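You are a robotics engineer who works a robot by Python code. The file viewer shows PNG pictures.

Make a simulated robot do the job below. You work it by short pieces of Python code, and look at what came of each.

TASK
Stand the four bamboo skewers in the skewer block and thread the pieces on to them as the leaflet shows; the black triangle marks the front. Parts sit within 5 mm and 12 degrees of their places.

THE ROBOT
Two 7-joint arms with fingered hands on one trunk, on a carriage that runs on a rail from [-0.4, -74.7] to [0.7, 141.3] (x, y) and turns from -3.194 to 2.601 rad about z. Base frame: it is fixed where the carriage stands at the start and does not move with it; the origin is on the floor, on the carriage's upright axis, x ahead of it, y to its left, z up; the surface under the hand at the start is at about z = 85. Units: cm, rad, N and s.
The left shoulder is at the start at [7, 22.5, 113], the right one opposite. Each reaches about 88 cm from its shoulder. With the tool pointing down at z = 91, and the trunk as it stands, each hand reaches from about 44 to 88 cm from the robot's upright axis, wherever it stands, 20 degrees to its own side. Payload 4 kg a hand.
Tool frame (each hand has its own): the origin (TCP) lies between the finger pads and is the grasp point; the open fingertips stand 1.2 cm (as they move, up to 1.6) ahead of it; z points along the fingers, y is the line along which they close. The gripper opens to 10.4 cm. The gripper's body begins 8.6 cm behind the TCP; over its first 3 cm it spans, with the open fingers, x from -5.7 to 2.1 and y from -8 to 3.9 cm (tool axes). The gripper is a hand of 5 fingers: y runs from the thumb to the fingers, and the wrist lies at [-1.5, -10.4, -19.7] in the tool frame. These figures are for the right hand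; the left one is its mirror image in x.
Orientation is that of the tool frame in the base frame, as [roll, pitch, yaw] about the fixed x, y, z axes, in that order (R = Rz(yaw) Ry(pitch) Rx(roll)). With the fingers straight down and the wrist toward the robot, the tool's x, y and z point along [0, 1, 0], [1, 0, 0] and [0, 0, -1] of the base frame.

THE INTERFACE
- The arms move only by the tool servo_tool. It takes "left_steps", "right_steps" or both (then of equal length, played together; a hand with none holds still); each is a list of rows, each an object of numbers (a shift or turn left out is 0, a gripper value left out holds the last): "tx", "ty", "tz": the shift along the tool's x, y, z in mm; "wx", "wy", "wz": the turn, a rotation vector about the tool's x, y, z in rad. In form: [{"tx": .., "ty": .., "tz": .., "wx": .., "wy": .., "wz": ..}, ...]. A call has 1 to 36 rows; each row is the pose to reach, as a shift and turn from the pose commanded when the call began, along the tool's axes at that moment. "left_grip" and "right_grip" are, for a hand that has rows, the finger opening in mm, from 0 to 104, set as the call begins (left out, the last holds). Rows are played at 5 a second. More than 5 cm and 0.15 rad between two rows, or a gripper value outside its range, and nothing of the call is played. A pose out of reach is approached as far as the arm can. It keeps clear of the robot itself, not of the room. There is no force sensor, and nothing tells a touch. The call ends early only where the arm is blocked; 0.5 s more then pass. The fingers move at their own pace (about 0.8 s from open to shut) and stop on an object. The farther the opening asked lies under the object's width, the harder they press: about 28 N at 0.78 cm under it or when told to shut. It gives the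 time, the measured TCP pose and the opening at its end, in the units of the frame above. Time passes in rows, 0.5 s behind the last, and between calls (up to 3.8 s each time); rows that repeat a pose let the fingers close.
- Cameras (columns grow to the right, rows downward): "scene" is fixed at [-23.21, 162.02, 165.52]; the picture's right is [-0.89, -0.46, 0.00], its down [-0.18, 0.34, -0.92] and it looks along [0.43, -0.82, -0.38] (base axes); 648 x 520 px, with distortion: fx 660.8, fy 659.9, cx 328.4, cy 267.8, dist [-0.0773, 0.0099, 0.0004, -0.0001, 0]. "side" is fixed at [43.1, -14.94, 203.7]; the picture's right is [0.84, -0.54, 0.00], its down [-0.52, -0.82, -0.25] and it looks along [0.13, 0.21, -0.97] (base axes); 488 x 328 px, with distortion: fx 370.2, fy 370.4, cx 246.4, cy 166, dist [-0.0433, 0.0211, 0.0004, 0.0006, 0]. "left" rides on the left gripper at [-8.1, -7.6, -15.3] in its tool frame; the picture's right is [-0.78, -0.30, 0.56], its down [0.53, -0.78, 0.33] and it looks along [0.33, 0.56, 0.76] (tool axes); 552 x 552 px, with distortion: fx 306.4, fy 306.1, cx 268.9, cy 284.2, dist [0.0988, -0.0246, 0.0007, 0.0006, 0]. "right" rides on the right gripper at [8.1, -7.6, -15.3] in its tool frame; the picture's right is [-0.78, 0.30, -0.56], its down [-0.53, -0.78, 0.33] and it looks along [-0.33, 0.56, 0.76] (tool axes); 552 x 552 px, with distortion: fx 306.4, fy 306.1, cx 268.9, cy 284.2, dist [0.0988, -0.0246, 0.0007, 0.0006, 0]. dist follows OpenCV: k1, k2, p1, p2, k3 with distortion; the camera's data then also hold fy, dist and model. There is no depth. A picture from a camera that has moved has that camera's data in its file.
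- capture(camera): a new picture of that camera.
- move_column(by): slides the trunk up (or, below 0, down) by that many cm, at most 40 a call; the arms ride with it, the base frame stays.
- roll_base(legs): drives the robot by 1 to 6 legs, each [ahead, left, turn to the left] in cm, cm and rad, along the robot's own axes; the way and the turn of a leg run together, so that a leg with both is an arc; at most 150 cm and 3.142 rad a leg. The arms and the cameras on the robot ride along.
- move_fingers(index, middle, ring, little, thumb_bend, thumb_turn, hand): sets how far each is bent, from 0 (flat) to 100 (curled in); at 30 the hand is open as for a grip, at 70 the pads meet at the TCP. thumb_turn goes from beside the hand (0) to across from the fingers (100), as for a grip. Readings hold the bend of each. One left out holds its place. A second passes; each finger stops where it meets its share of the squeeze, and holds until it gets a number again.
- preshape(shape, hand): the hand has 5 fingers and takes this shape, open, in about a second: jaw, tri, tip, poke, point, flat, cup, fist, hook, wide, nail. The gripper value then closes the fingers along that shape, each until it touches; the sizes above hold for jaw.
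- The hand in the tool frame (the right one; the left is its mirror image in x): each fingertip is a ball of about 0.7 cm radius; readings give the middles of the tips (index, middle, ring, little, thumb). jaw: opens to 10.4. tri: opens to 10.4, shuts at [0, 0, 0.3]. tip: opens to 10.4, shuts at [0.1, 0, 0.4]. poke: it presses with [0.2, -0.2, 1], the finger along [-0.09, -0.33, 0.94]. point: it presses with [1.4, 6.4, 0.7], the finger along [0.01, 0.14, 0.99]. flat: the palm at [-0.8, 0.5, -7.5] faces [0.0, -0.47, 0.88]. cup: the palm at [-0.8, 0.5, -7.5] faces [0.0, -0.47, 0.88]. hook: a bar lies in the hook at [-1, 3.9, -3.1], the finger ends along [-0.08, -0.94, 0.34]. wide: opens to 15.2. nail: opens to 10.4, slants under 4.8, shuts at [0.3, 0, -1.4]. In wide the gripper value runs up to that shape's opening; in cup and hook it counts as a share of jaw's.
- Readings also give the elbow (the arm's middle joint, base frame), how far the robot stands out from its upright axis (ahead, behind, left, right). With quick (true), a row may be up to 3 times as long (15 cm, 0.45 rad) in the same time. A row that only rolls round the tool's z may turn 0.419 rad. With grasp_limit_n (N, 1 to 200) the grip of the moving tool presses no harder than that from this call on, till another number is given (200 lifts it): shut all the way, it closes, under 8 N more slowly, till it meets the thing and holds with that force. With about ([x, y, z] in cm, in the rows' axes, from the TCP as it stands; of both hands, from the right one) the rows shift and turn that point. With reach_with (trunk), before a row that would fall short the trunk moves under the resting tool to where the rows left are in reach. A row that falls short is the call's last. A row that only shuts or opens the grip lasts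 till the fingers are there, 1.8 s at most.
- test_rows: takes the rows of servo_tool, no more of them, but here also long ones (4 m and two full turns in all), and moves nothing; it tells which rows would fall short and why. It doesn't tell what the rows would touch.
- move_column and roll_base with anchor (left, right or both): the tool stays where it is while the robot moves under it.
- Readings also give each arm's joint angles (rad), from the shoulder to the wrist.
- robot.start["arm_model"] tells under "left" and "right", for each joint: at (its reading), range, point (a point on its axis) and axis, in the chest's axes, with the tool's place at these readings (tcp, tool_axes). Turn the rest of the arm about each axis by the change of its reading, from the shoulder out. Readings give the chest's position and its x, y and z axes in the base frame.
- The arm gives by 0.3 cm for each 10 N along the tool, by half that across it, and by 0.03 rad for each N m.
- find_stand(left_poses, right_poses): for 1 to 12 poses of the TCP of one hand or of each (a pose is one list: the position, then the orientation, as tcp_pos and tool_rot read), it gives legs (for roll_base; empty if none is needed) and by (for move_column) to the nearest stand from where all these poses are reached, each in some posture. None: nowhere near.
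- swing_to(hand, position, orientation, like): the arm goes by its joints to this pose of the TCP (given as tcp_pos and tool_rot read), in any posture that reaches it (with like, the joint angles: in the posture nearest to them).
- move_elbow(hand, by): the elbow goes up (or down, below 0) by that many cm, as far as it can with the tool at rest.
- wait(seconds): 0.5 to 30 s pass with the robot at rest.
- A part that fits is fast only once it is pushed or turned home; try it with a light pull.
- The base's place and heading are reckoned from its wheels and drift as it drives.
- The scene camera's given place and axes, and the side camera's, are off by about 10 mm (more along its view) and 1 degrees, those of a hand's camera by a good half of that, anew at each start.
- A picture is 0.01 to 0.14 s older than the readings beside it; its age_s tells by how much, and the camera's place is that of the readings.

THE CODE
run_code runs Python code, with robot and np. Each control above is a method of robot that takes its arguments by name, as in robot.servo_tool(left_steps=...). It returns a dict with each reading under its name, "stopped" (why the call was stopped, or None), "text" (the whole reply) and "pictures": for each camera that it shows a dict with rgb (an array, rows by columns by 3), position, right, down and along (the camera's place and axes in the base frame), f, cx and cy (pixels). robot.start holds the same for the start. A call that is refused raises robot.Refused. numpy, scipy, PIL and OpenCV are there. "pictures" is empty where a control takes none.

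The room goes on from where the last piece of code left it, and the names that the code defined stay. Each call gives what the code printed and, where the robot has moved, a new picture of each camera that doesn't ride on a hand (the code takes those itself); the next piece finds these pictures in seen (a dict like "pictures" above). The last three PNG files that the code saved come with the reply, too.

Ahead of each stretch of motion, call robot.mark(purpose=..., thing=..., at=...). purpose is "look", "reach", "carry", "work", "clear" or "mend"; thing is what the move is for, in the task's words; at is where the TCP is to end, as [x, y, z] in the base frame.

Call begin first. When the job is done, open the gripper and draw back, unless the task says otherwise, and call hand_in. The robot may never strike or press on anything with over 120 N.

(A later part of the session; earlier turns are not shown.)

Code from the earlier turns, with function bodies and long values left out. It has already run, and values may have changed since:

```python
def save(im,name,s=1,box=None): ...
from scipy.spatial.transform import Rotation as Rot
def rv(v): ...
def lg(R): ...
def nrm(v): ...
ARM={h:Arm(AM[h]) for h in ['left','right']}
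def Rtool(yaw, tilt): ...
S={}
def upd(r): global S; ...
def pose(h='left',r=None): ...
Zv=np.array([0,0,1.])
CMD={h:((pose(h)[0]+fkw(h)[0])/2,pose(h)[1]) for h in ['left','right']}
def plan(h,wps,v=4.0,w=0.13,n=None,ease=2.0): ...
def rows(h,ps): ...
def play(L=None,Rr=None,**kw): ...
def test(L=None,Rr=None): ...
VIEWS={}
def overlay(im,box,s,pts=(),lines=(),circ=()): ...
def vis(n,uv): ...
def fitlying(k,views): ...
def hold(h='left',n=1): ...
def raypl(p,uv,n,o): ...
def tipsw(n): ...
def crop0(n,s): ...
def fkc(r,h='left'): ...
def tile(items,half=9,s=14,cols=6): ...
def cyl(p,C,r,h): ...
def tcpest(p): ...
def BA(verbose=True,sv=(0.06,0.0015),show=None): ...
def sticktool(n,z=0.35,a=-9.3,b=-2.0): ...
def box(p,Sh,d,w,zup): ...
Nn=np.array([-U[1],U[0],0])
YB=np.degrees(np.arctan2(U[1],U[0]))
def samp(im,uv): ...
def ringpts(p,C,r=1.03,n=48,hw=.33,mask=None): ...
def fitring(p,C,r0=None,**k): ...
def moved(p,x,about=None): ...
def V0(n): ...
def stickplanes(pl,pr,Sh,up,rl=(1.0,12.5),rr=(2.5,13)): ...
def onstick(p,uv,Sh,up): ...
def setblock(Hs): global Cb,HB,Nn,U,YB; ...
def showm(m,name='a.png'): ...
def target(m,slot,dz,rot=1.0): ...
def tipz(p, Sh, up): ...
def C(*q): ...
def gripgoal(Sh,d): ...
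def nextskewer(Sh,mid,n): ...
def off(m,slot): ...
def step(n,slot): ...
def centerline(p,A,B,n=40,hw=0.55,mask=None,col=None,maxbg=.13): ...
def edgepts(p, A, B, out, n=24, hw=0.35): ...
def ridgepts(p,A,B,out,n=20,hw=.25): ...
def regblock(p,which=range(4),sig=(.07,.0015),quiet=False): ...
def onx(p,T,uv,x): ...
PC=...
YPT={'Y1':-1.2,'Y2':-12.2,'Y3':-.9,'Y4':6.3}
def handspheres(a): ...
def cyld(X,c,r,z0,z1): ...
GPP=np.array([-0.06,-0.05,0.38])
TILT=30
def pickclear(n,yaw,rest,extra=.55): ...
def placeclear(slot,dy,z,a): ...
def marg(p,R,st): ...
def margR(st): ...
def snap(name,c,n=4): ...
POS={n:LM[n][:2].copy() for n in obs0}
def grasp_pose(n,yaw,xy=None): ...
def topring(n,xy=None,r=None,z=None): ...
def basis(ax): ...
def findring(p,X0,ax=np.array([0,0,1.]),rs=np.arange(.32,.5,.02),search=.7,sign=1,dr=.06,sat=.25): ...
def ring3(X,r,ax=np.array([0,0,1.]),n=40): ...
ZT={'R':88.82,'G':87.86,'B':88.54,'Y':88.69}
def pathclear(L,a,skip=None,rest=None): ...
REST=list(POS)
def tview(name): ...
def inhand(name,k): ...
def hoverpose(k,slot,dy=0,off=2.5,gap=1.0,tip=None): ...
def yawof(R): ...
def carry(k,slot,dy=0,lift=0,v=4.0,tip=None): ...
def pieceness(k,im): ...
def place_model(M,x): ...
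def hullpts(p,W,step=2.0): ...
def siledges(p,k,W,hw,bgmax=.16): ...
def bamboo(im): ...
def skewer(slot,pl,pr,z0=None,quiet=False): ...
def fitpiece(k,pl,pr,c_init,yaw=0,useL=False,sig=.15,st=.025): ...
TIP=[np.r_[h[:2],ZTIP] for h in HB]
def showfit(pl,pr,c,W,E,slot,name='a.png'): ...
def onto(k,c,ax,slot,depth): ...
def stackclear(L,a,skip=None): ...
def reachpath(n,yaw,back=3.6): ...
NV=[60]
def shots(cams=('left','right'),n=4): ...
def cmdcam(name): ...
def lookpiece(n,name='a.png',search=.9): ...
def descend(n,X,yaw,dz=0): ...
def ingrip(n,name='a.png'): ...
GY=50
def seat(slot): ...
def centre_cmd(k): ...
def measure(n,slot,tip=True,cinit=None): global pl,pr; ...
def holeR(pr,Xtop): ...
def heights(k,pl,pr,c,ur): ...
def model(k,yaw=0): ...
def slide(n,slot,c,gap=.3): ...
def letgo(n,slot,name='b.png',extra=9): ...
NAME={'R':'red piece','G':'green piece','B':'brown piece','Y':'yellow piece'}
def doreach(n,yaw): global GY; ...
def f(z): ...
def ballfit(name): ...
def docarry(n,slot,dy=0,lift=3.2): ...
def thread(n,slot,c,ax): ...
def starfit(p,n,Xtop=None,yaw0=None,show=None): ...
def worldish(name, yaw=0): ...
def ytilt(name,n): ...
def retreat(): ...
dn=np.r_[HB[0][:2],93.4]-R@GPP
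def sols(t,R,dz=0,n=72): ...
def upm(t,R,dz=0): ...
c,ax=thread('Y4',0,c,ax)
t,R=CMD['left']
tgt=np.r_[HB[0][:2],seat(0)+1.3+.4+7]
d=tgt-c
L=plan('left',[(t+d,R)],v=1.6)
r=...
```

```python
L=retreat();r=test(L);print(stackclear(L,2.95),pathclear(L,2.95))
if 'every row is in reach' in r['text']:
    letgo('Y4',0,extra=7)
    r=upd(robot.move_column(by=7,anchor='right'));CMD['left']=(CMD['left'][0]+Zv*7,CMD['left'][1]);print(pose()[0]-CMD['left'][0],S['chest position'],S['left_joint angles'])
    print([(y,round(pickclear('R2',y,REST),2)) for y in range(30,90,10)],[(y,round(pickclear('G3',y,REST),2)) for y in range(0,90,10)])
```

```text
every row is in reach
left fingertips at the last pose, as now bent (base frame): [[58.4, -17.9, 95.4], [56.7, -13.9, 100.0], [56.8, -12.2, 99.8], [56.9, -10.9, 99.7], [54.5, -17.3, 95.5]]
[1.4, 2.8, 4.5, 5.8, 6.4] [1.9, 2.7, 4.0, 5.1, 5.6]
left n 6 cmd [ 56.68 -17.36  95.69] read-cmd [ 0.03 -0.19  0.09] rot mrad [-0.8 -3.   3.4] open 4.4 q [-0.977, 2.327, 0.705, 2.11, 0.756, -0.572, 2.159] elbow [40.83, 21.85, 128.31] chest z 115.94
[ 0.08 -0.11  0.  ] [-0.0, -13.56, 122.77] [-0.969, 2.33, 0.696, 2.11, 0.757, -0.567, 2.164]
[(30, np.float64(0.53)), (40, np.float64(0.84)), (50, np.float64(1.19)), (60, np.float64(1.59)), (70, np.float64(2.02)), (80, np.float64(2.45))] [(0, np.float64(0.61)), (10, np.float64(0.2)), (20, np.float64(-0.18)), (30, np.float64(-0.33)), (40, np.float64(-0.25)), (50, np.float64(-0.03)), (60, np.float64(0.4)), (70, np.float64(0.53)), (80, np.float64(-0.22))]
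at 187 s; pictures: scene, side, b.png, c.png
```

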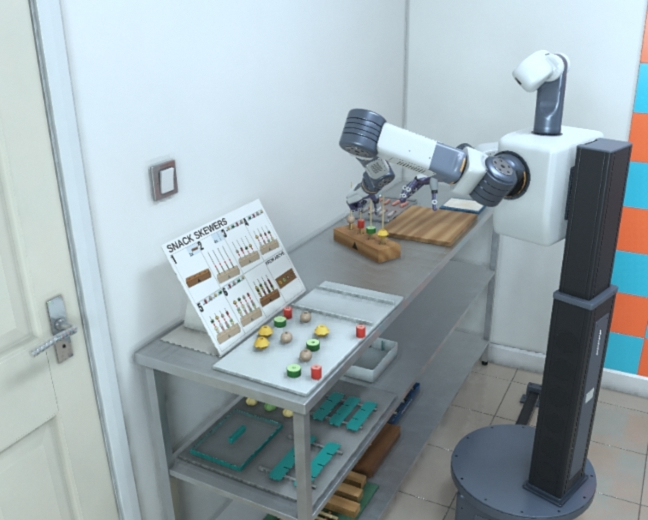

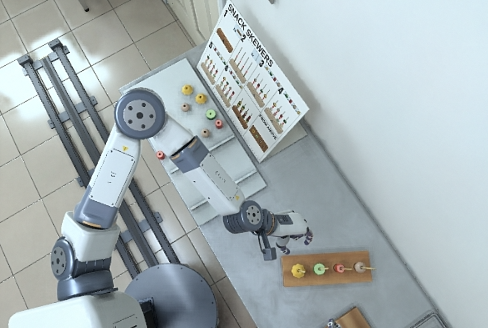

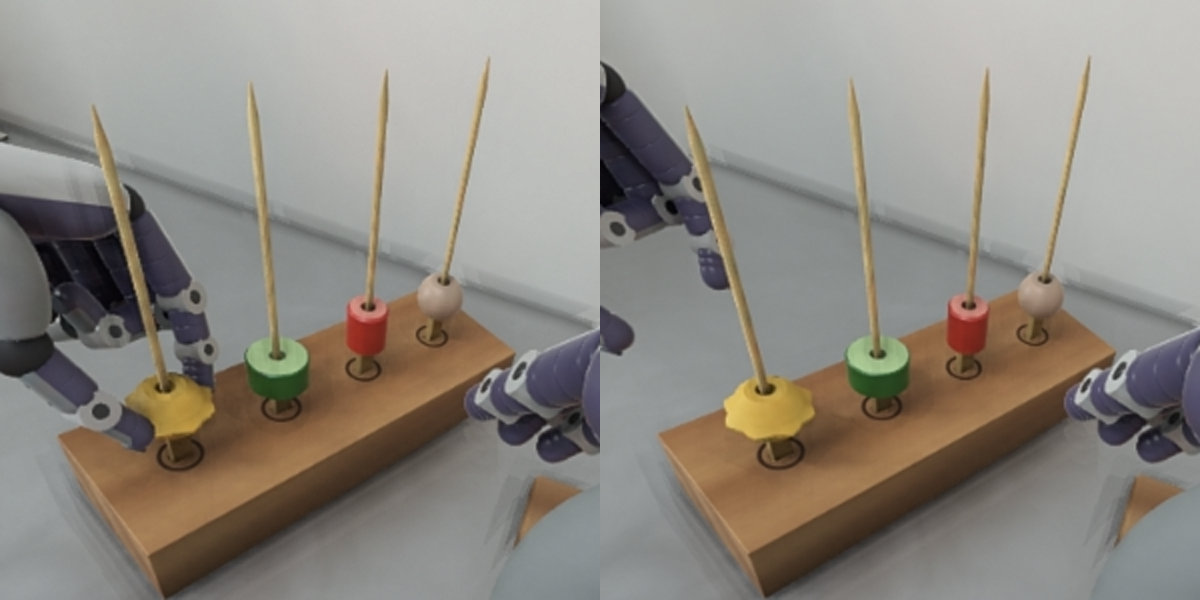

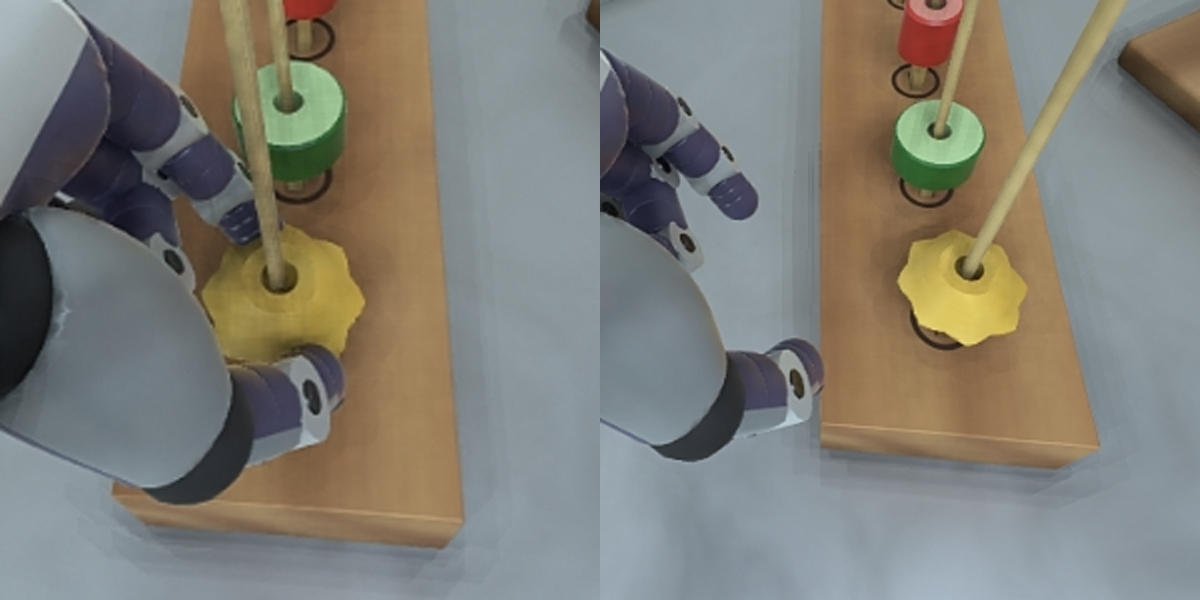

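```python
def fkq(q):
    t,R,ps,ax=ARM['left'].fk(np.array(q));Rc=Rot.from_matrix(np.array(S['chest axes']).T).as_matrix();return Rc@t+S['chest position'],Rc@R,np.array(ps)@Rc.T+S['chest position']
tg,Rg=grasp_pose('R2',60);ta=tg-Rg[:,2]*3.6+[0,-2,7];o=sols(ta,Rg,0,72);o=o[(o[:,1]<1.2)&(o[:,5]<0)&(o[:,0]<.3)]
q0=np.array(S['left_joint angles'])
for x in o[::3]:
    P=[fkq(q0+(x[:7]-q0)*s) for s in np.linspace(0,1,16)];Ls=[(t,R) for t,R,_ in P]
    d=nrm(ta-Ls[0][0]);dev=max(np.linalg.norm(np.cross(t-Ls[0][0],d)) for t,R in Ls)
    print(x[:8].round(2),'elbow',x[8:].round(0),'clear',min(pathclear(Ls,2.6)),'dev',round(dev,1),'minz',round(min(t[2] for t,R in Ls),1),'maxx',round(max(t[0] for t,R in Ls),1))
x=o[np.abs(o[:,0]+.5).argmin()]
for s in np.linspace(0,1,12):
    t,R,ps=fkq(q0+(x[:7]-q0)*s);print(t.round(0),'elbow',ps[3].round(0),'wrist',ps[5].round(0),pathclear([(t,R)],2.6))
```

```text
[ 0.24  0.54  1.8   1.83  0.35 -1.86 -0.13  0.14] elbow [26. 22. 95.] clear 5.4 dev 47.8 minz 97.9 maxx 69.7
[ 0.01  0.5   1.74  1.83  0.55 -1.77  0.07  0.24] elbow [19. 23. 94.] clear 5.4 dev 42.5 minz 97.9 maxx 69.9
[-0.21  0.48  1.68  1.83  0.73 -1.64  0.24  0.36] elbow [13. 24. 94.] clear 5.4 dev 37.6 minz 97.9 maxx 70.1
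[-0.44  0.46  1.61  1.83  0.88 -1.49  0.38  0.52] elbow [ 7. 26. 96.] clear 5.4 dev 32.9 minz 97.9 maxx 69.8
[-0.66  0.46  1.55  1.83  1.01 -1.32  0.51  0.49] elbow [ 2. 27. 99.] clear 5.4 dev 28.3 minz 97.9 maxx 69.3
[-0.88  0.47  1.48  1.83  1.13 -1.13  0.62  0.27] elbow [ -3.  29. 104.] clear 5.4 dev 24.0 minz 97.9 maxx 68.4
[-1.11  0.5   1.42  1.83  1.23 -0.93  0.71  0.04] elbow [ -5.  31. 110.] clear 5.4 dev 20.1 minz 97.9 maxx 67.0
[ 57. -17. 103.] elbow [ 41.  22. 135.] wrist [ 48.  -5. 119.] [5.4]
[ 62. -13. 108.] elbow [ 38.  27. 134.] wrist [ 50.  -1. 123.] [9.0]
[ 66.  -7. 113.] elbow [ 35.  31. 131.] wrist [ 51.   3. 126.] [9.0]
[ 69.   1. 118.] elbow [ 32.  34. 128.] wrist [ 51.   9. 129.] [9.0]
[ 70.   9. 121.] elbow [ 28.  37. 125.] wrist [ 51.  15. 131.] [9.0]
[ 69.  18. 122.] elbow [ 24.  38. 121.] wrist [ 49.  21. 132.] [9.0]
[ 66.  27. 122.] elbow [ 20.  39. 117.] wrist [ 46.  27. 132.] [9.0]
[ 62.  36. 120.] elbow [ 16.  38. 113.] wrist [ 43.  33. 131.] [9.0]
[ 57.  43. 116.] elbow [ 13.  36. 108.] wrist [ 38.  39. 128.] [9.0]
[ 51.  48. 111.] elbow [ 10.  34. 104.] wrist [ 33.  43. 124.] [9.0]
[ 44.  51. 105.] elbow [  7.  30. 100.] wrist [ 27.  46. 120.] [9.0]
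[36. 51. 98.] elbow [ 5. 26. 97.] wrist [ 22.  48. 114.] [8.1]
at 187 s; pictures: none, as the robot has not moved
```

```python
AL=ARM['left'];LIM=AL.lim
def simik(q,Ls,sub=3,wt=np.ones(7),kc=0.0,t0R0=None):
    q=np.array(q,float);Rc=Rot.from_matrix(np.array(S['chest axes']).T).as_matrix();pc=np.array(S['chest position']);out=[];mid=LIM.mean(1);half=(LIM[:,1]-LIM[:,0])/2
    tp,Rp=AL.fk(q)[:2]
    for t,R in Ls:
        t=Rc.T@(t-pc);R=Rc.T@R
        for s in range(1,sub+1):
            ts=tp+(t-tp)*s/sub;Rs=Rp@rv(lg(Rp.T@R)*s/sub)
            for it in range(3):
                tt,RR,ps,ax=AL.fk(q);ps=np.array(ps);ax=np.array(ax);J=np.r_[np.cross(ax,tt-ps).T/100,ax.T*.3];e=np.r_[(ts-tt)/100,lg(Rs@RR.T)*.3];w=1/wt.copy()
                for rep in range(3):
                    Jw=J*w;P=w[:,None]*Jw.T@np.linalg.inv(Jw@Jw.T+1e-6*np.eye(6));dq=P@e
                    if it==0 and kc: dq=dq+(np.eye(7)-P@J)@(-(q-mid)/half**2*kc/sub*w)
                    bad=((q+dq<LIM[:,0]+.02)&(dq<0))|((q+dq>LIM[:,1]-.02)&(dq>0))
                    if not bad.any(): break
                    w[bad]=1e-4
                q=q+np.clip(dq,-.3,.3)
        tp,Rp=t,R;out.append(q.copy())
    return np.array(out)
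keep=CMD['left'];cases=[]
def mk(q0,t,yaw,fn,q1):
    CMD['left']=(np.array(t,float),Rtool(yaw,30));cases.append((np.array(q0),fn(),np.array(q1)))
mk([-0.326,0.545,1.276,1.604,0.606,-1.187,0.651],[46.9,53.72,91.32],70,lambda:carry('R',2),[1.023,0.34,-0.492,1.449,0.958,-1.428,0.565])
mk([0.803,0.386,-0.49,1.34,0.972,-1.18,0.351],[68.32,-23.59,95.58],YB,lambda:reachpath('G4',50),[-0.152,1.004,0.932,0.831,1.103,-0.948,0.147])
mk([-0.042,0.99,0.831,0.745,1.096,-0.878,0.105],[60.33,57.55,87.56],50,lambda:carry('G',1,lift=3.2),[0.969,0.538,-0.593,1.714,1.072,-1.382,0.737])
mk([0.717,0.597,-0.614,1.625,1.044,-1.107,0.543],[62.88,-20.66,95.3],YB,lambda:reachpath('B4',50),[-0.717,0.648,1.456,1.229,1.333,-1.11,-0.009])
mk([-0.675,0.632,1.393,1.262,1.292,-1.07,0.031],[38.43,58.46,89.06],50,lambda:carry('B',3,lift=2.4),[1.176,0.258,-0.581,1.112,0.995,-1.302,0.45])
mk([0.97,0.293,-0.553,1.016,1.021,-1.098,0.232],[73.41,-26.3,95.58],YB,lambda:reachpath('Y4',28.8),[-0.752,0.342,1.286,1.899,1.353,-1.189,0.075])
mk([-0.721,0.326,1.222,1.913,1.288,-1.15,0.103],[39.1,36.74,89.08],28.8,lambda:carry('Y',0,21,lift=2.4),[-0.827,2.431,0.745,2.103,1.026,-0.597,2.079])
CMD['left']=keep
for kc in (0,.1,.3):
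    print('kc',kc)
    for q0,Ls,q1 in cases: print('  ',(simik(q0,Ls,kc=kc)[-1]-q1).round(2))
```

```text
kc 0
   [ 0.01 -0.   -0.   -0.   -0.   -0.01  0.01]
   [-0.01  0.01 -0.01 -0.01  0.02  0.01 -0.  ]
   [ 0.   -0.02  0.01  0.   -0.02 -0.02  0.01]
   [-0.04  0.   -0.01  0.01  0.03  0.02  0.02]
   [-2.31  2.26  1.55  0.35  1.07  0.88  0.17]
   [ 0.02 -0.    0.02  0.01 -0.02 -0.04  0.01]
   [ 0.02  0.01 -0.01  0.    0.02  0.01  0.  ]
kc 0.1
   [ 0.03  0.04 -0.08 -0.    0.05  0.04  0.04]
   [-0.    0.01 -0.   -0.01  0.01  0.   -0.01]
   [ 0.01 -0.   -0.01  0.   -0.   -0.01  0.01]
   [ 0.03 -0.    0.03  0.01 -0.05 -0.04 -0.  ]
   [ 0.06  0.07 -0.16  0.01  0.13  0.08  0.05]
   [-0.    0.    0.01  0.01 -0.01 -0.01  0.01]
   [ 1.77 -1.76 -1.44  0.   -0.2  -0.92 -0.73]
kc 0.3
   [ 0.09  0.11 -0.19 -0.    0.13  0.11  0.08]
   [ 0.07 -0.02  0.05 -0.01 -0.08 -0.04 -0.03]
   [ 0.05  0.04 -0.08  0.    0.04  0.04  0.04]
   [ 1.48  1.35 -3.62  0.01 -0.26  1.74  1.79]
   [ 0.05  0.07 -0.16  0.01  0.13  0.07  0.05]
   [ 0.01  0.    0.02  0.01 -0.02 -0.03  0.01]
   [ 1.79 -1.75 -1.46  0.   -0.19 -0.91 -0.72]
at 187 s; pictures: none, as the robot has not moved
```

```python
def reachpath(n,yaw,back=3.6,bx=59,bz=101,fy=.4,mz=100,mx=None):
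    t0,R0=CMD['left'];y0=yawof(R0);t,R=grasp_pose(n,yaw);te=t-R[:,2]*back
    b=np.r_[bx,6,max(bz,t0[2]+1)];d=nrm((te-b)*[1,1,0]);a=te-d*5.5+Zv*5.2;a2=te-d*.9+Zv*2.0
    w=[(t0+[-.5+(bx-59)*.2,7,0]+Zv*(b[2]-t0[2])*.45,Rtool(y0+(yaw-y0)*.15*fy,TILT)),(b,Rtool(y0+(yaw-y0)*fy,TILT))]
    if te[1]>38: m=(b+a)/2;m[2]=mz;m[0]=min(m[0]+1,56.5) if mx is None else mx;w.append((m,Rtool(y0+(yaw-y0)*(fy+.97)/1.9,TILT)))
    w+=[(a,Rtool(y0+(yaw-y0)*.97,TILT)),(a2,R),(te,R)]
    return plan('left',w,v=4.0,ease=4)
q0=np.array(S['left_joint angles'])
for bx,bz,fy,mz,mx in [(59,101,.4,100,None),(55,104,.4,100,46),(52,104,.3,100,44),(52,104,.15,100,44),(59,108,.4,106,None),(55,108,.2,106,46),(62,104,.6,102,54),(50,104,.5,100,42)]:
    L=reachpath('R2',55,bx=bx,bz=bz,fy=fy,mz=mz,mx=mx);print(bx,bz,fy,mz,mx,len(L))
    for kc in (0,.05): Q=simik(q0,L,kc=kc);print('    ',Q[-1].round(2),'maxstep',np.abs(np.diff(Q,axis=0)).max().round(2))
```

```text
59 101 0.4 100 None 24
     [-0.81  0.47  1.37  1.61  1.22 -1.01  0.34] maxstep 0.33
     [-0.76  0.47  1.4   1.61  1.18 -1.06  0.32] maxstep 0.33
55 104 0.4 100 46 23
     [-0.81  0.47  1.37  1.61  1.22 -1.01  0.34] maxstep 0.38
     [-0.77  0.47  1.4   1.61  1.19 -1.05  0.32] maxstep 0.37
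52 104 0.3 100 44 23
     [-0.79  0.47  1.39  1.61  1.2  -1.03  0.33] maxstep 0.4
     [-0.74  0.46  1.41  1.61  1.17 -1.07  0.31] maxstep 0.4
52 104 0.15 100 44 23
     [ 1.13  2.27 -2.09  1.61  0.75  0.16  1.8 ] maxstep 0.42
     [ 1.12  2.26 -2.09  1.61  0.81  0.17  1.75] maxstep 0.43
59 108 0.4 106 None 24
     [ 1.14  2.27 -2.09  1.61  0.73  0.16  1.82] maxstep 0.41
     [ 1.13  2.26 -2.09  1.61  0.79  0.17  1.77] maxstep 0.41
55 108 0.2 106 46 24
     [ 1.    2.22 -2.08  1.61  1.13  0.25  1.51] maxstep 0.34
     [ 0.98  2.21 -2.08  1.61  1.18  0.26  1.48] maxstep 0.37
62 104 0.6 102 54 26
     [-0.83  0.48  1.37  1.61  1.23 -1.    0.35] maxstep 0.23
     [-0.77  0.47  1.4   1.61  1.18 -1.06  0.32] maxstep 0.24
50 104 0.5 100 42 23
     [-1.04  0.53  1.27  1.61  1.37 -0.8   0.42] maxstep 0.38
     [-1.01  0.52  1.29  1.61  1.35 -0.83  0.41] maxstep 0.39
at 187 s; pictures: none, as the robot has not moved
```

```python
def carry(k,slot,dy=0,lift=0,v=4.0,tip=None,ax_=.45,az=99.5,bx=59.5,bz=106,fa=.22,fb=.62):
    t0,R0=CMD['left'];y0=yawof(R0);te,Re=hoverpose(k,slot,dy,tip=tip);y1=YB+dy
    w=[]
    if lift: w.append((t0+[0,-.15,lift],R0))
    b=np.r_[bx,8,bz];a=t0+(b-t0)*[ax_,.3,0];a[2]=az;c=te+[(b[0]-te[0])*.15,9,.3-(106-bz)*.25]
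    w+=[(a,Rtool(y0+(y1-y0)*fa,TILT)),(b,Rtool(y0+(y1-y0)*fb,TILT)),(c,Rtool(y0+(y1-y0)*(.8+fb*.2),TILT)),(te,Re)]
    return plan('left',w,v=v,ease=3)
Lr=reachpath('R2',55,bx=61,bz=102,fy=.55,mz=100,mx=53);tg,Rg=grasp_pose('R2',55)
for kc in (0,.05,.1): Q=simik(q0,Lr+[(tg,Rg)],kc=kc);print(Q[-1].round(2),np.abs(np.diff(Q,axis=0)).max().round(2))
qg=simik(q0,Lr+[(tg,Rg)],kc=.02)[-1];keep=CMD['left']
def elbows(Q): return np.array([fkq(q)[2][3] for q in Q])
for st,qs,k,slot,dy in (((tg,Rg),qg,'R',1,0),((np.array([39.1,36.74,89.08]),Rtool(28.8,30)),np.array([-0.721,0.326,1.222,1.913,1.288,-1.15,0.103]),'Y',0,0)):
    CMD['left']=st
    for kw in [{},dict(az=97,bz=101),dict(az=96,bz=99),dict(az=97,bz=101,fa=.08,fb=.35),dict(az=97,bz=101,fa=.35,fb=.8),dict(az=97,bz=101,ax_=.2,bx=55),dict(az=97,bz=101,ax_=.7,bx=62)]:
        L=carry(k,slot,dy,lift=3.2,**kw);Q=simik(qs,L,kc=0);E_=elbows(Q);print(kw,len(L),Q[-1].round(2),'max q2',Q[:,1].max().round(2),'step',np.abs(np.diff(Q,axis=0)).max().round(2),'elbow minz over table',E_[E_[:,0]>28,2].min().round(1))
CMD['left']=keep
```

```text
[-0.83  0.48  1.26  1.59  1.21 -0.9   0.37] 0.25
[-0.76  0.46  1.3   1.59  1.16 -0.96  0.34] 0.26
[-0.71  0.45  1.33  1.59  1.13 -1.01  0.31] 0.27
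{} 25 [-1.05  2.44  0.93  1.72  1.85 -0.44  0.88] max q2 2.44 step 0.15 elbow minz over table 128.7
{'az': 97, 'bz': 101} 25 [-0.98  2.49  0.82  1.72  1.96 -0.38  0.82] max q2 2.49 step 0.3 elbow minz over table 130.3
{'az': 96, 'bz': 99} 25 [ 1.01  0.56 -0.65  1.72  1.1  -1.37  0.77] max q2 1.32 step 0.3 elbow minz over table 107.8
{'az': 97, 'bz': 101, 'fa': 0.08, 'fb': 0.35} 25 [ 1.    0.55 -0.62  1.72  1.08 -1.38  0.76] max q2 1.21 step 0.23 elbow minz over table 107.4
{'az': 97, 'bz': 101, 'fa': 0.35, 'fb': 0.8} 26 [-0.91  2.54  0.71  1.72  2.13 -0.31  0.71] max q2 2.54 step 0.24 elbow minz over table 127.2
{'az': 97, 'bz': 101, 'ax_': 0.2, 'bx': 55} 25 [-0.98  2.48  0.83  1.72  1.96 -0.38  0.83] max q2 2.48 step 0.39 elbow minz over table 132.9
{'az': 97, 'bz': 101, 'ax_': 0.7, 'bx': 62} 27 [-0.98  2.49  0.82  1.72  1.97 -0.37  0.82] max q2 2.49 step 0.3 elbow minz over table 129.9
{} 21 [-0.76  2.48  0.59  1.95  1.87 -0.22  1.  ] max q2 2.48 step 0.24 elbow minz over table 129.8
{'az': 97, 'bz': 101} 21 [ 0.89  0.64 -0.56  1.95  1.1  -1.43  0.86] max q2 1.15 step 0.18 elbow minz over table 106.6
{'az': 96, 'bz': 99} 21 [ 0.87  0.61 -0.52  1.95  1.08 -1.47  0.85] max q2 1.05 step 0.16 elbow minz over table 105.6
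{'az': 97, 'bz': 101, 'fa': 0.08, 'fb': 0.35} 21 [ 0.87  0.61 -0.52  1.95  1.08 -1.47  0.85] max q2 1.05 step 0.17 elbow minz over table 105.7
{'az': 97, 'bz': 101, 'fa': 0.35, 'fb': 0.8} 21 [ 0.91  0.66 -0.58  1.95  1.11 -1.42  0.87] max q2 1.19 step 0.19 elbow minz over table 107.0
{'az': 97, 'bz': 101, 'ax_': 0.2, 'bx': 55} 20 [ 0.9   0.65 -0.58  1.95  1.11 -1.42  0.87] max q2 1.2 step 0.28 elbow minz over table 107.0
{'az': 97, 'bz': 101, 'ax_': 0.7, 'bx': 62} 23 [ 0.88  0.63 -0.54  1.95  1.09 -1.45  0.86] max q2 1.12 step 0.16 elbow minz over table 106.3
at 187 s; pictures: none, as the robot has not moved
```

```python
def good(Q): q=Q[-1];return q[1]<1.2 and q[5]<-.5 and q[4]>0
def doreach(n,yaw,opts=({},dict(fy=.55),dict(bx=61,bz=102,fy=.55,mx=53),dict(fy=.25),dict(bz=99,mz=98.5))):
    global GY
    k=n[0];t,R=grasp_pose(n,yaw);q0=S['left_joint angles'];best=None
    for kw in opts:
        L=reachpath(n,yaw,**kw);Qs=[simik(q0,L+[(t,R)],kc=kc) for kc in (0,.06)];cl=pathclear(L,PC[k]['g']+1.35);E_=elbows(Qs[0]);ez=np.r_[E_[E_[:,0]>28,2],200].min();stp=np.abs(np.diff(Qs[0],axis=0)).max()
        if all(good(Q) for Q in Qs) and min(cl[:-4])>3.5 and min(cl)>1.2 and ez>96:
            cost=stp+len(L)*.01
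            if best is None or cost<best[0]-.02: best=(cost,L,kw,Qs[0],cl,ez,stp)
    if best is None: print('no path');return None
    _,L,kw,Q,cl,ez,stp=best;print(kw,len(L),'reach clear',min(cl[:-4]),cl[-4:],'pickclear',round(pickclear(n,yaw,REST),2),'q',Q[-2].round(2),'elbow z',ez.round(0),'step',stp.round(2))
    r=robot.test_rows(left_steps=rows('left',L+[(t,R)]))
    if 'every row is in reach' not in r['text']: print(r['text']);return None
    robot.mark(purpose='reach',thing=NAME[k],at=[float(x) for x in t]);GY=yaw
    play(L,left_grip=round(PC[k]['g']*20+12))
    return lookpiece(n)
def docarry(n,slot,dy=0,lift=3.2):
    k=n[0];q0=S['left_joint angles'];rest=[o for o in REST if o!=n];best=None
    for kw in [{},dict(az=98,bz=103,fa=.18,fb=.55),dict(az=97,bz=101,fa=.12,fb=.45),dict(az=96.5,bz=100,fa=.08,fb=.35),dict(az=96,bz=98.5,fa=.05,fb=.28)]:
        L=carry(k,slot,dy,lift=lift,tip=TIP[slot],**kw);t,R=L[-1];dn=np.r_[HB[slot][:2],seat(slot)+PC[k]['gz']]-R@GPP
        tail=[(t-Nn*2.5,R),((t-Nn*2.5+dn)/2,R),(dn,R)];Q=simik(q0,L+tail);cl=pathclear(L,PC[k]['g']+.6,rest=rest);E_=elbows(Q);ez=np.r_[E_[E_[:,0]>28,2],200].min()
        if good(Q) and Q[:,1].max()<1.2 and min(cl[5:])>2.2 and ez>95.5: best=1;break
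    pc_=[min([(cyld((t+R@GPP-Zv*PC[k]['gz'])[None],POS[o],PC[o[0]]['r']+PC[k]['r'],80,ZT[o[0]]))[0] for o in rest]+[9]).__round__(1) for t,R in L[:7]]
    print(kw,len(L),'clear',cl[:5],min(cl[5:]),'piece',[float(x) for x in pc_],'q',Q[len(L)-1].round(2),'maxq2',Q[:,1].max().round(2),'elbow z',ez.round(0))
    if not best: print('no path');return False
    r=robot.test_rows(left_steps=rows('left',L+tail))
    if 'every row is in reach' not in r['text']: print(r['text']);return False
    REST.remove(n);robot.mark(purpose='carry',thing=NAME[k],at=[float(x) for x in dn+Zv*.3])
    play(L);return True
out=doreach('R2',50,opts=(dict(bx=61,bz=102,fy=.55,mx=53),))
```

```text
{'bx': 61, 'bz': 102, 'fy': 0.55, 'mx': 53} 24 reach clear 6.2 [5.0, 3.4, 2.3, 1.9] pickclear 1.19 q [-0.85  0.51  1.37  1.55  1.33 -1.01  0.22] elbow z 129.0 step 0.27
left n 24 cmd [36.61 53.37 90.91] read-cmd [ 0.09 -0.21 -0.29] rot mrad [-3.9 -3.8 -3.8] open 3.71 q [-0.81, 0.501, 1.372, 1.548, 1.311, -1.03, 0.204] elbow [-0.51, 29.24, 102.62] chest z 123.04
L88 R2 read [0.08 0.09] cmd [0.07 0.26] score 0.99
  others [('Y2', [0.02, 0.02], 0.95), ('G2', [0.02, 0.07], 0.99), ('B3', [0.04, 0.05], 0.99), ('G3', [0.12, 0.05], 0.98)]
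at 192 s; pictures: scene, side, a.png
```

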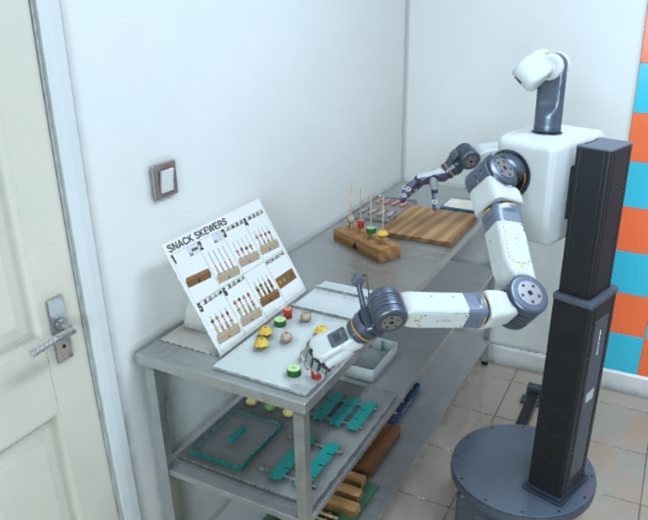

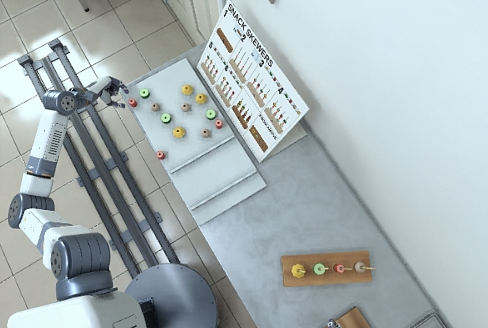

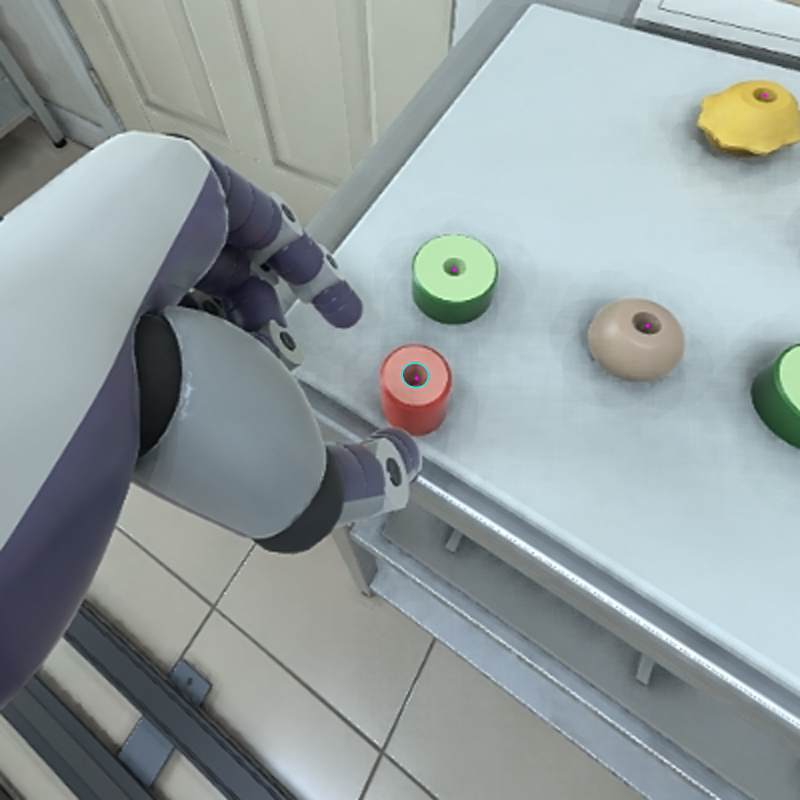

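```python
FORCE={'R':5,'G':5,'B':4,'Y':4};OPEN={'R':2.03,'G':2.92,'B':2.26,'Y':2.72}
def pickcarry(n,slot,X,dy=0):
    k=n[0];g=descend(n,X,GY)
    if not(abs(g[0])<.22 and abs(g[1])<.35 and g[2]>.85): print('off centre');return None
    play(hold(),left_grip=0,grasp_limit_n=FORCE[k]);g=ingrip(n,'b.png')
    if not(abs(g[0])<.27 and abs(g[1])<.35 and g[2]>.85 and abs(S['left_opening']-OPEN[k])<.3): print('grip doubtful');return None
    if k=='Y':
        l,y=ytilt('L%d'%NV[0],n);YPT[n]=y;dy=dy-((y-GY+dy+22.5)%45-22.5);print('dy',dy)
    if not docarry(n,slot,dy): return None
    return measure(n,slot)
res=pickcarry('R2',1,out[0])
```

```text
clear [3.4, 2.7, 1.9, 1.4, 1.2]
left n 5 cmd [37.99 52.46 87.96] read-cmd [-0.07 -0.21 -0.21] rot mrad [-5.9  0.5 -1.3] open 3.71 q [-0.761, 0.489, 1.302, 1.527, 1.271, -0.979, 0.197] elbow [0.16, 28.61, 101.71] chest z 123.04
L89 in grip: side 0.11 along pinch 0.00 score 1.00 open 3.71 tips [-0.03, 2.49, 0.41] [-0.07, -2.58, 0.37] tip z 1.4119818676416145
left n 1 cmd [37.99 52.46 87.96] read-cmd [-0.07 -0.21 -0.22] rot mrad [-4.5 -3.3 -1.3] open 1.91 q [-0.761, 0.489, 1.302, 1.529, 1.271, -0.977, 0.197] elbow [0.16, 28.61, 101.71] chest z 123.04
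L90 in grip: side 0.12 along pinch -0.01 score 1.00 open 1.91 tips [-0.02, 1.54, 0.37] [0.02, -1.7, 0.34] tip z 1.4022907552909345
{'az': 96.5, 'bz': 100, 'fa': 0.08, 'fb': 0.35} 25 clear [1.7, 3.0, 4.1, 5.1, 5.7] 3.4 piece [2.3, 2.8, 3.7, 4.0, 5.0, 6.5, 6.4] q [ 0.97  0.53 -0.58  1.71  1.07 -1.4   0.73] maxq2 1.09 elbow z 101.0
left n 25 cmd [ 61.23 -23.7  109.53] read-cmd [-0.03 -0.03 -0.02] rot mrad [-7.  -3.6 -2. ] open 1.61 q [0.972, 0.527, -0.579, 1.71, 1.065, -1.398, 0.733] elbow [42.99, 13.05, 107.36] chest z 122.89
L91 in grip: side 0.18 along -0.07 score 0.99 open 1.61 reg [ 0.04 -0.17 -0.11] [ 0.06 -0.03 -0.02]
 tip 1 [ 59.85 -26.07 106.78] off U,N [0.02 0.5 ] [(23, 0.06, -0.03), (40, 0.04, 0.0)] cond [1.06 0.94]
 piece [ 60.91 -24.08 109.19] lean U,N deg [ 0.7 -1.5] edges [35] grow [0.11 0.3 ] rms px 0.35 hole 0.99 [-0.   0.6]
  vs cmd [-0.16 -0.19  0.01]
at 200 s; pictures: scene, side, b.png, a.png
```

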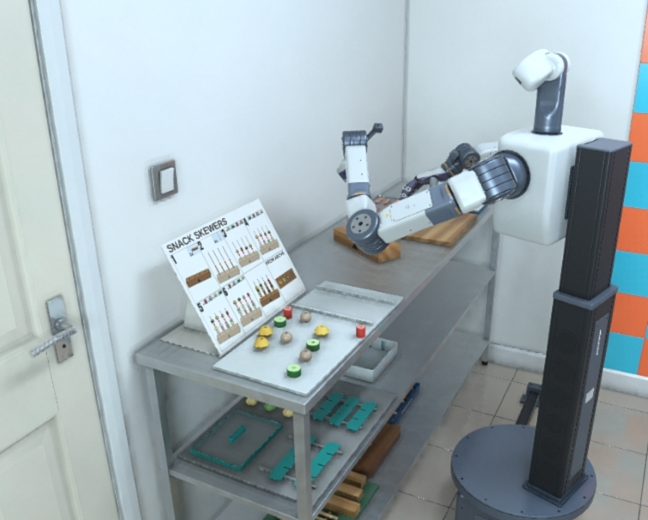

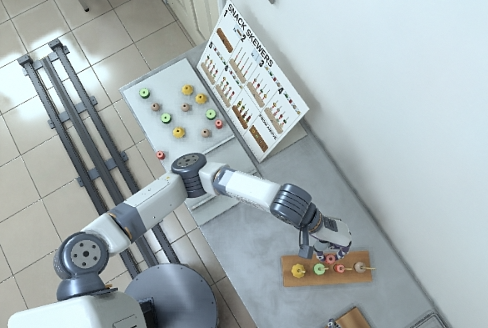

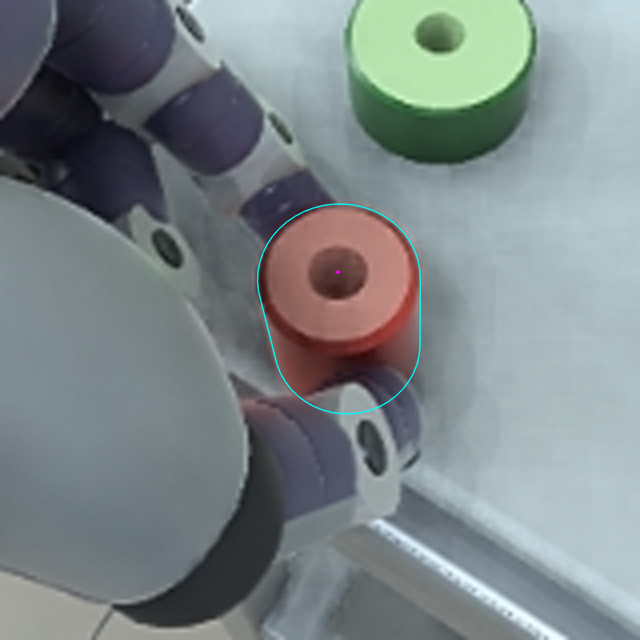

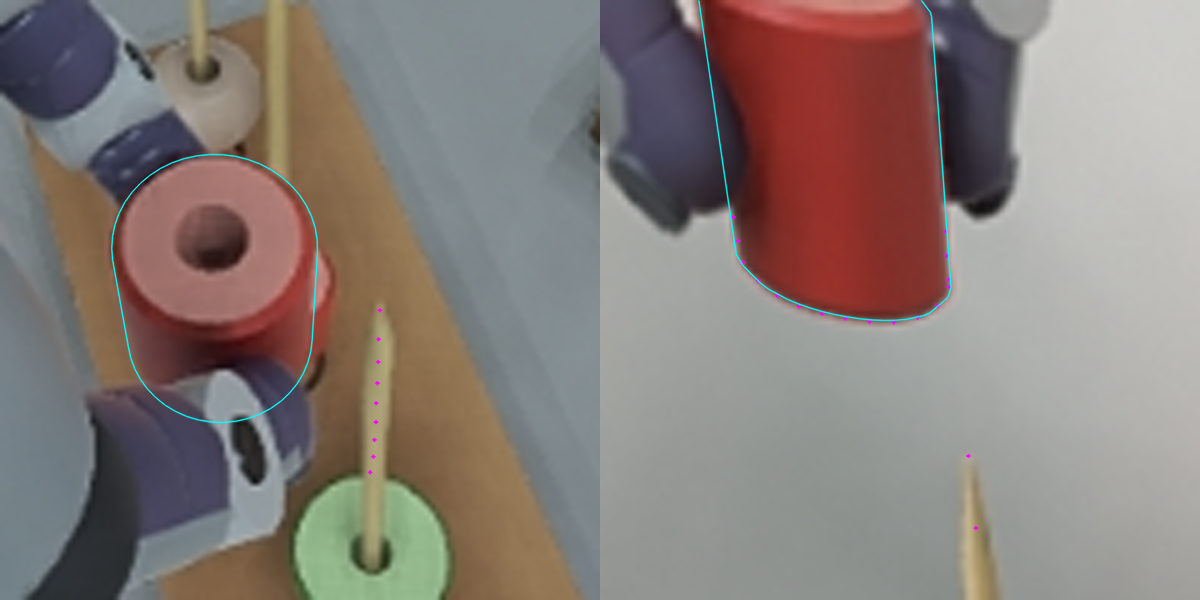

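```python
print(S['left_fingertips'])
c,ax=measure('R2',1)
c,ax=thread('R2',1,c,ax);print(S['left_fingertips'])
```

```text
[[-0.02, 1.54, 0.37], [0.79, -0.27, -5.66], [2.51, -0.52, -6.41], [3.77, -0.52, -6.93], [0.02, -1.7, 0.34]]
L92 in grip: side 0.16 along -0.08 score 0.99 open 1.61 reg [ 0.04 -0.17 -0.12] [ 0.06 -0.03 -0.01]
 tip 1 [ 59.84 -26.07 106.78] off U,N [0.01 0.49] [(22, 0.09, -0.02), (40, 0.04, 0.0)] cond [1.06 0.94]
 piece [ 60.91 -24.08 109.19] lean U,N deg [ 0.6 -1.4] edges [35] grow [0.08 0.3 ] rms px 0.34 hole 0.99 [-0.   0.5]
  vs cmd [-0.16 -0.19  0.01]
left n 11 cmd [ 60.16 -25.73 105.42] read-cmd [-0.04 -0.13  0.11] rot mrad [-7.  -3.6 -2. ] open 1.61 q [0.899, 0.499, -0.62, 1.73, 0.991, -1.332, 0.752] elbow [41.86, 12.62, 105.0] chest z 122.89
L93 in grip: side 0.16 along -0.06 score 1.00 open 1.61 reg [ 0.07 -0.15 -0.  ] [ 0.06 -0.03 -0.02]
 piece [ 59.82 -26.1  105.2 ] lean U,N deg [ 1.5 -1.6] edges [29] grow [0.2 0.3] rms px 0.51 hole 1.0 [-0.   0.9]
  vs cmd [-0.18 -0.18  0.13]
[[-0.02, 1.54, 0.37], [0.79, -0.27, -5.66], [2.51, -0.52, -6.41], [3.77, -0.52, -6.93], [0.02, -1.7, 0.34]]
at 203 s; pictures: scene, side, a.png
```

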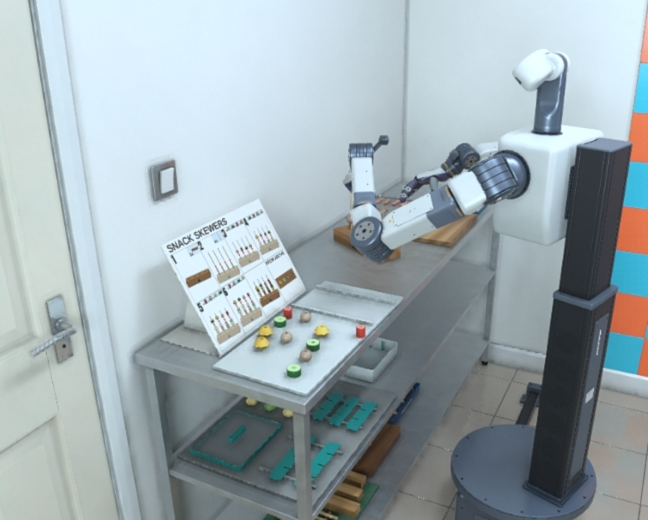

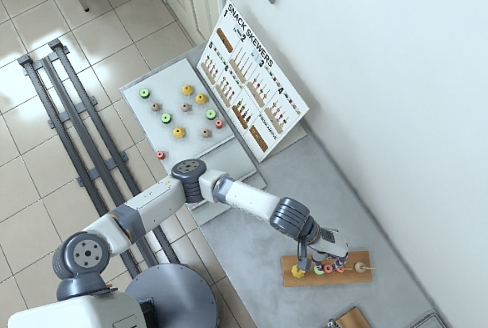

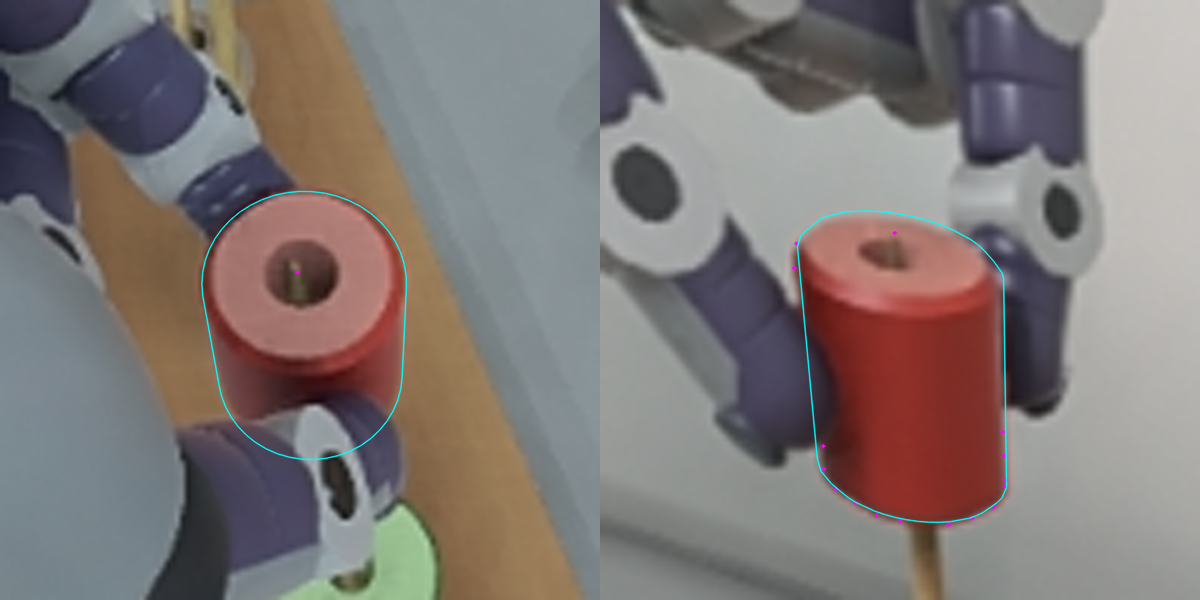

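```python
def descend(n,X,yaw,dz=0):
    e=pose()[0]-CMD['left'][0];t,R=grasp_pose(n,yaw,X[:2]);t=t-e*[.8,.8,.6]+[0,0,dz]-nrm(R[:,0]*[1,1,0])*.05;t0=CMD['left'][0]
    d=t-t0;lat=d-R[:,2]*(d@R[:,2])
    L=plan('left',[(t0+lat*.8+(d-lat)*.4,R),(t,R)],v=1.3)
    print('clear',pathclear(L,PC[n[0]]['g']+1.3,skip=n));play(L)
    return ingrip(n)
play(slide('R2',1,c));letgo('R2',1)
print([(y,round(float(pickclear('G3',y,REST)),2)) for y in range(0,90,10)])
out=doreach('G3',25)
```

```text
slide clear 1.3 [1.0] [np.float64(2.1), np.float64(1.6), np.float64(2.0)]
left n 7 cmd [ 59.93 -26.12  95.49] read-cmd [-0.09 -0.16  0.1 ] rot mrad [-8.3 -3.9  0.5] open 1.61 q [0.724, 0.494, -0.661, 1.677, 0.906, -1.141, 0.674] elbow [38.32, 13.43, 101.13] chest z 122.89
left n 6 cmd [ 63.08 -20.44  97.49] read-cmd [-0.09 -0.13  0.04] rot mrad [-5.7 -3.3 -0.5] open 3.08 q [0.742, 0.597, -0.583, 1.642, 1.056, -1.161, 0.552] elbow [38.92, 16.54, 103.07] chest z 122.89
[(0, 4.86), (10, 5.04), (20, 4.57), (30, 4.08), (40, 3.6), (50, 3.12), (60, 2.68), (70, 2.29), (80, 1.97)]
{'bx': 61, 'bz': 102, 'fy': 0.55, 'mx': 53} 25 reach clear 6.4 [5.6, 4.0, 2.8, 2.3] pickclear 4.33 q [-0.63  0.82  1.33  1.05  1.52 -1.29 -0.37] elbow z 103.0 step 0.27
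left n 25 cmd [42.39 55.01 90.53] read-cmd [ 0.08 -0.27 -0.2 ] rot mrad [-5.1 -1.8  0.6] open 3.96 q [-0.607, 0.81, 1.332, 1.051, 1.497, -1.299, -0.374] elbow [10.17, 34.19, 104.57] chest z 123.08
L96 G3 read [0.07 0.03] cmd [0.1  0.23] score 1.0
  others [('Y1', [-0.09, 0.04], 0.97), ('Y2', [-0.07, 0.03], 0.97), ('B2', [-0.03, 0.0], 0.98), ('G2', [-0.02, 0.08], 0.99), ('B3', [0.01, 0.04], 1.0)]
at 213 s; pictures: scene, side, b.png, c.png, a.png
```

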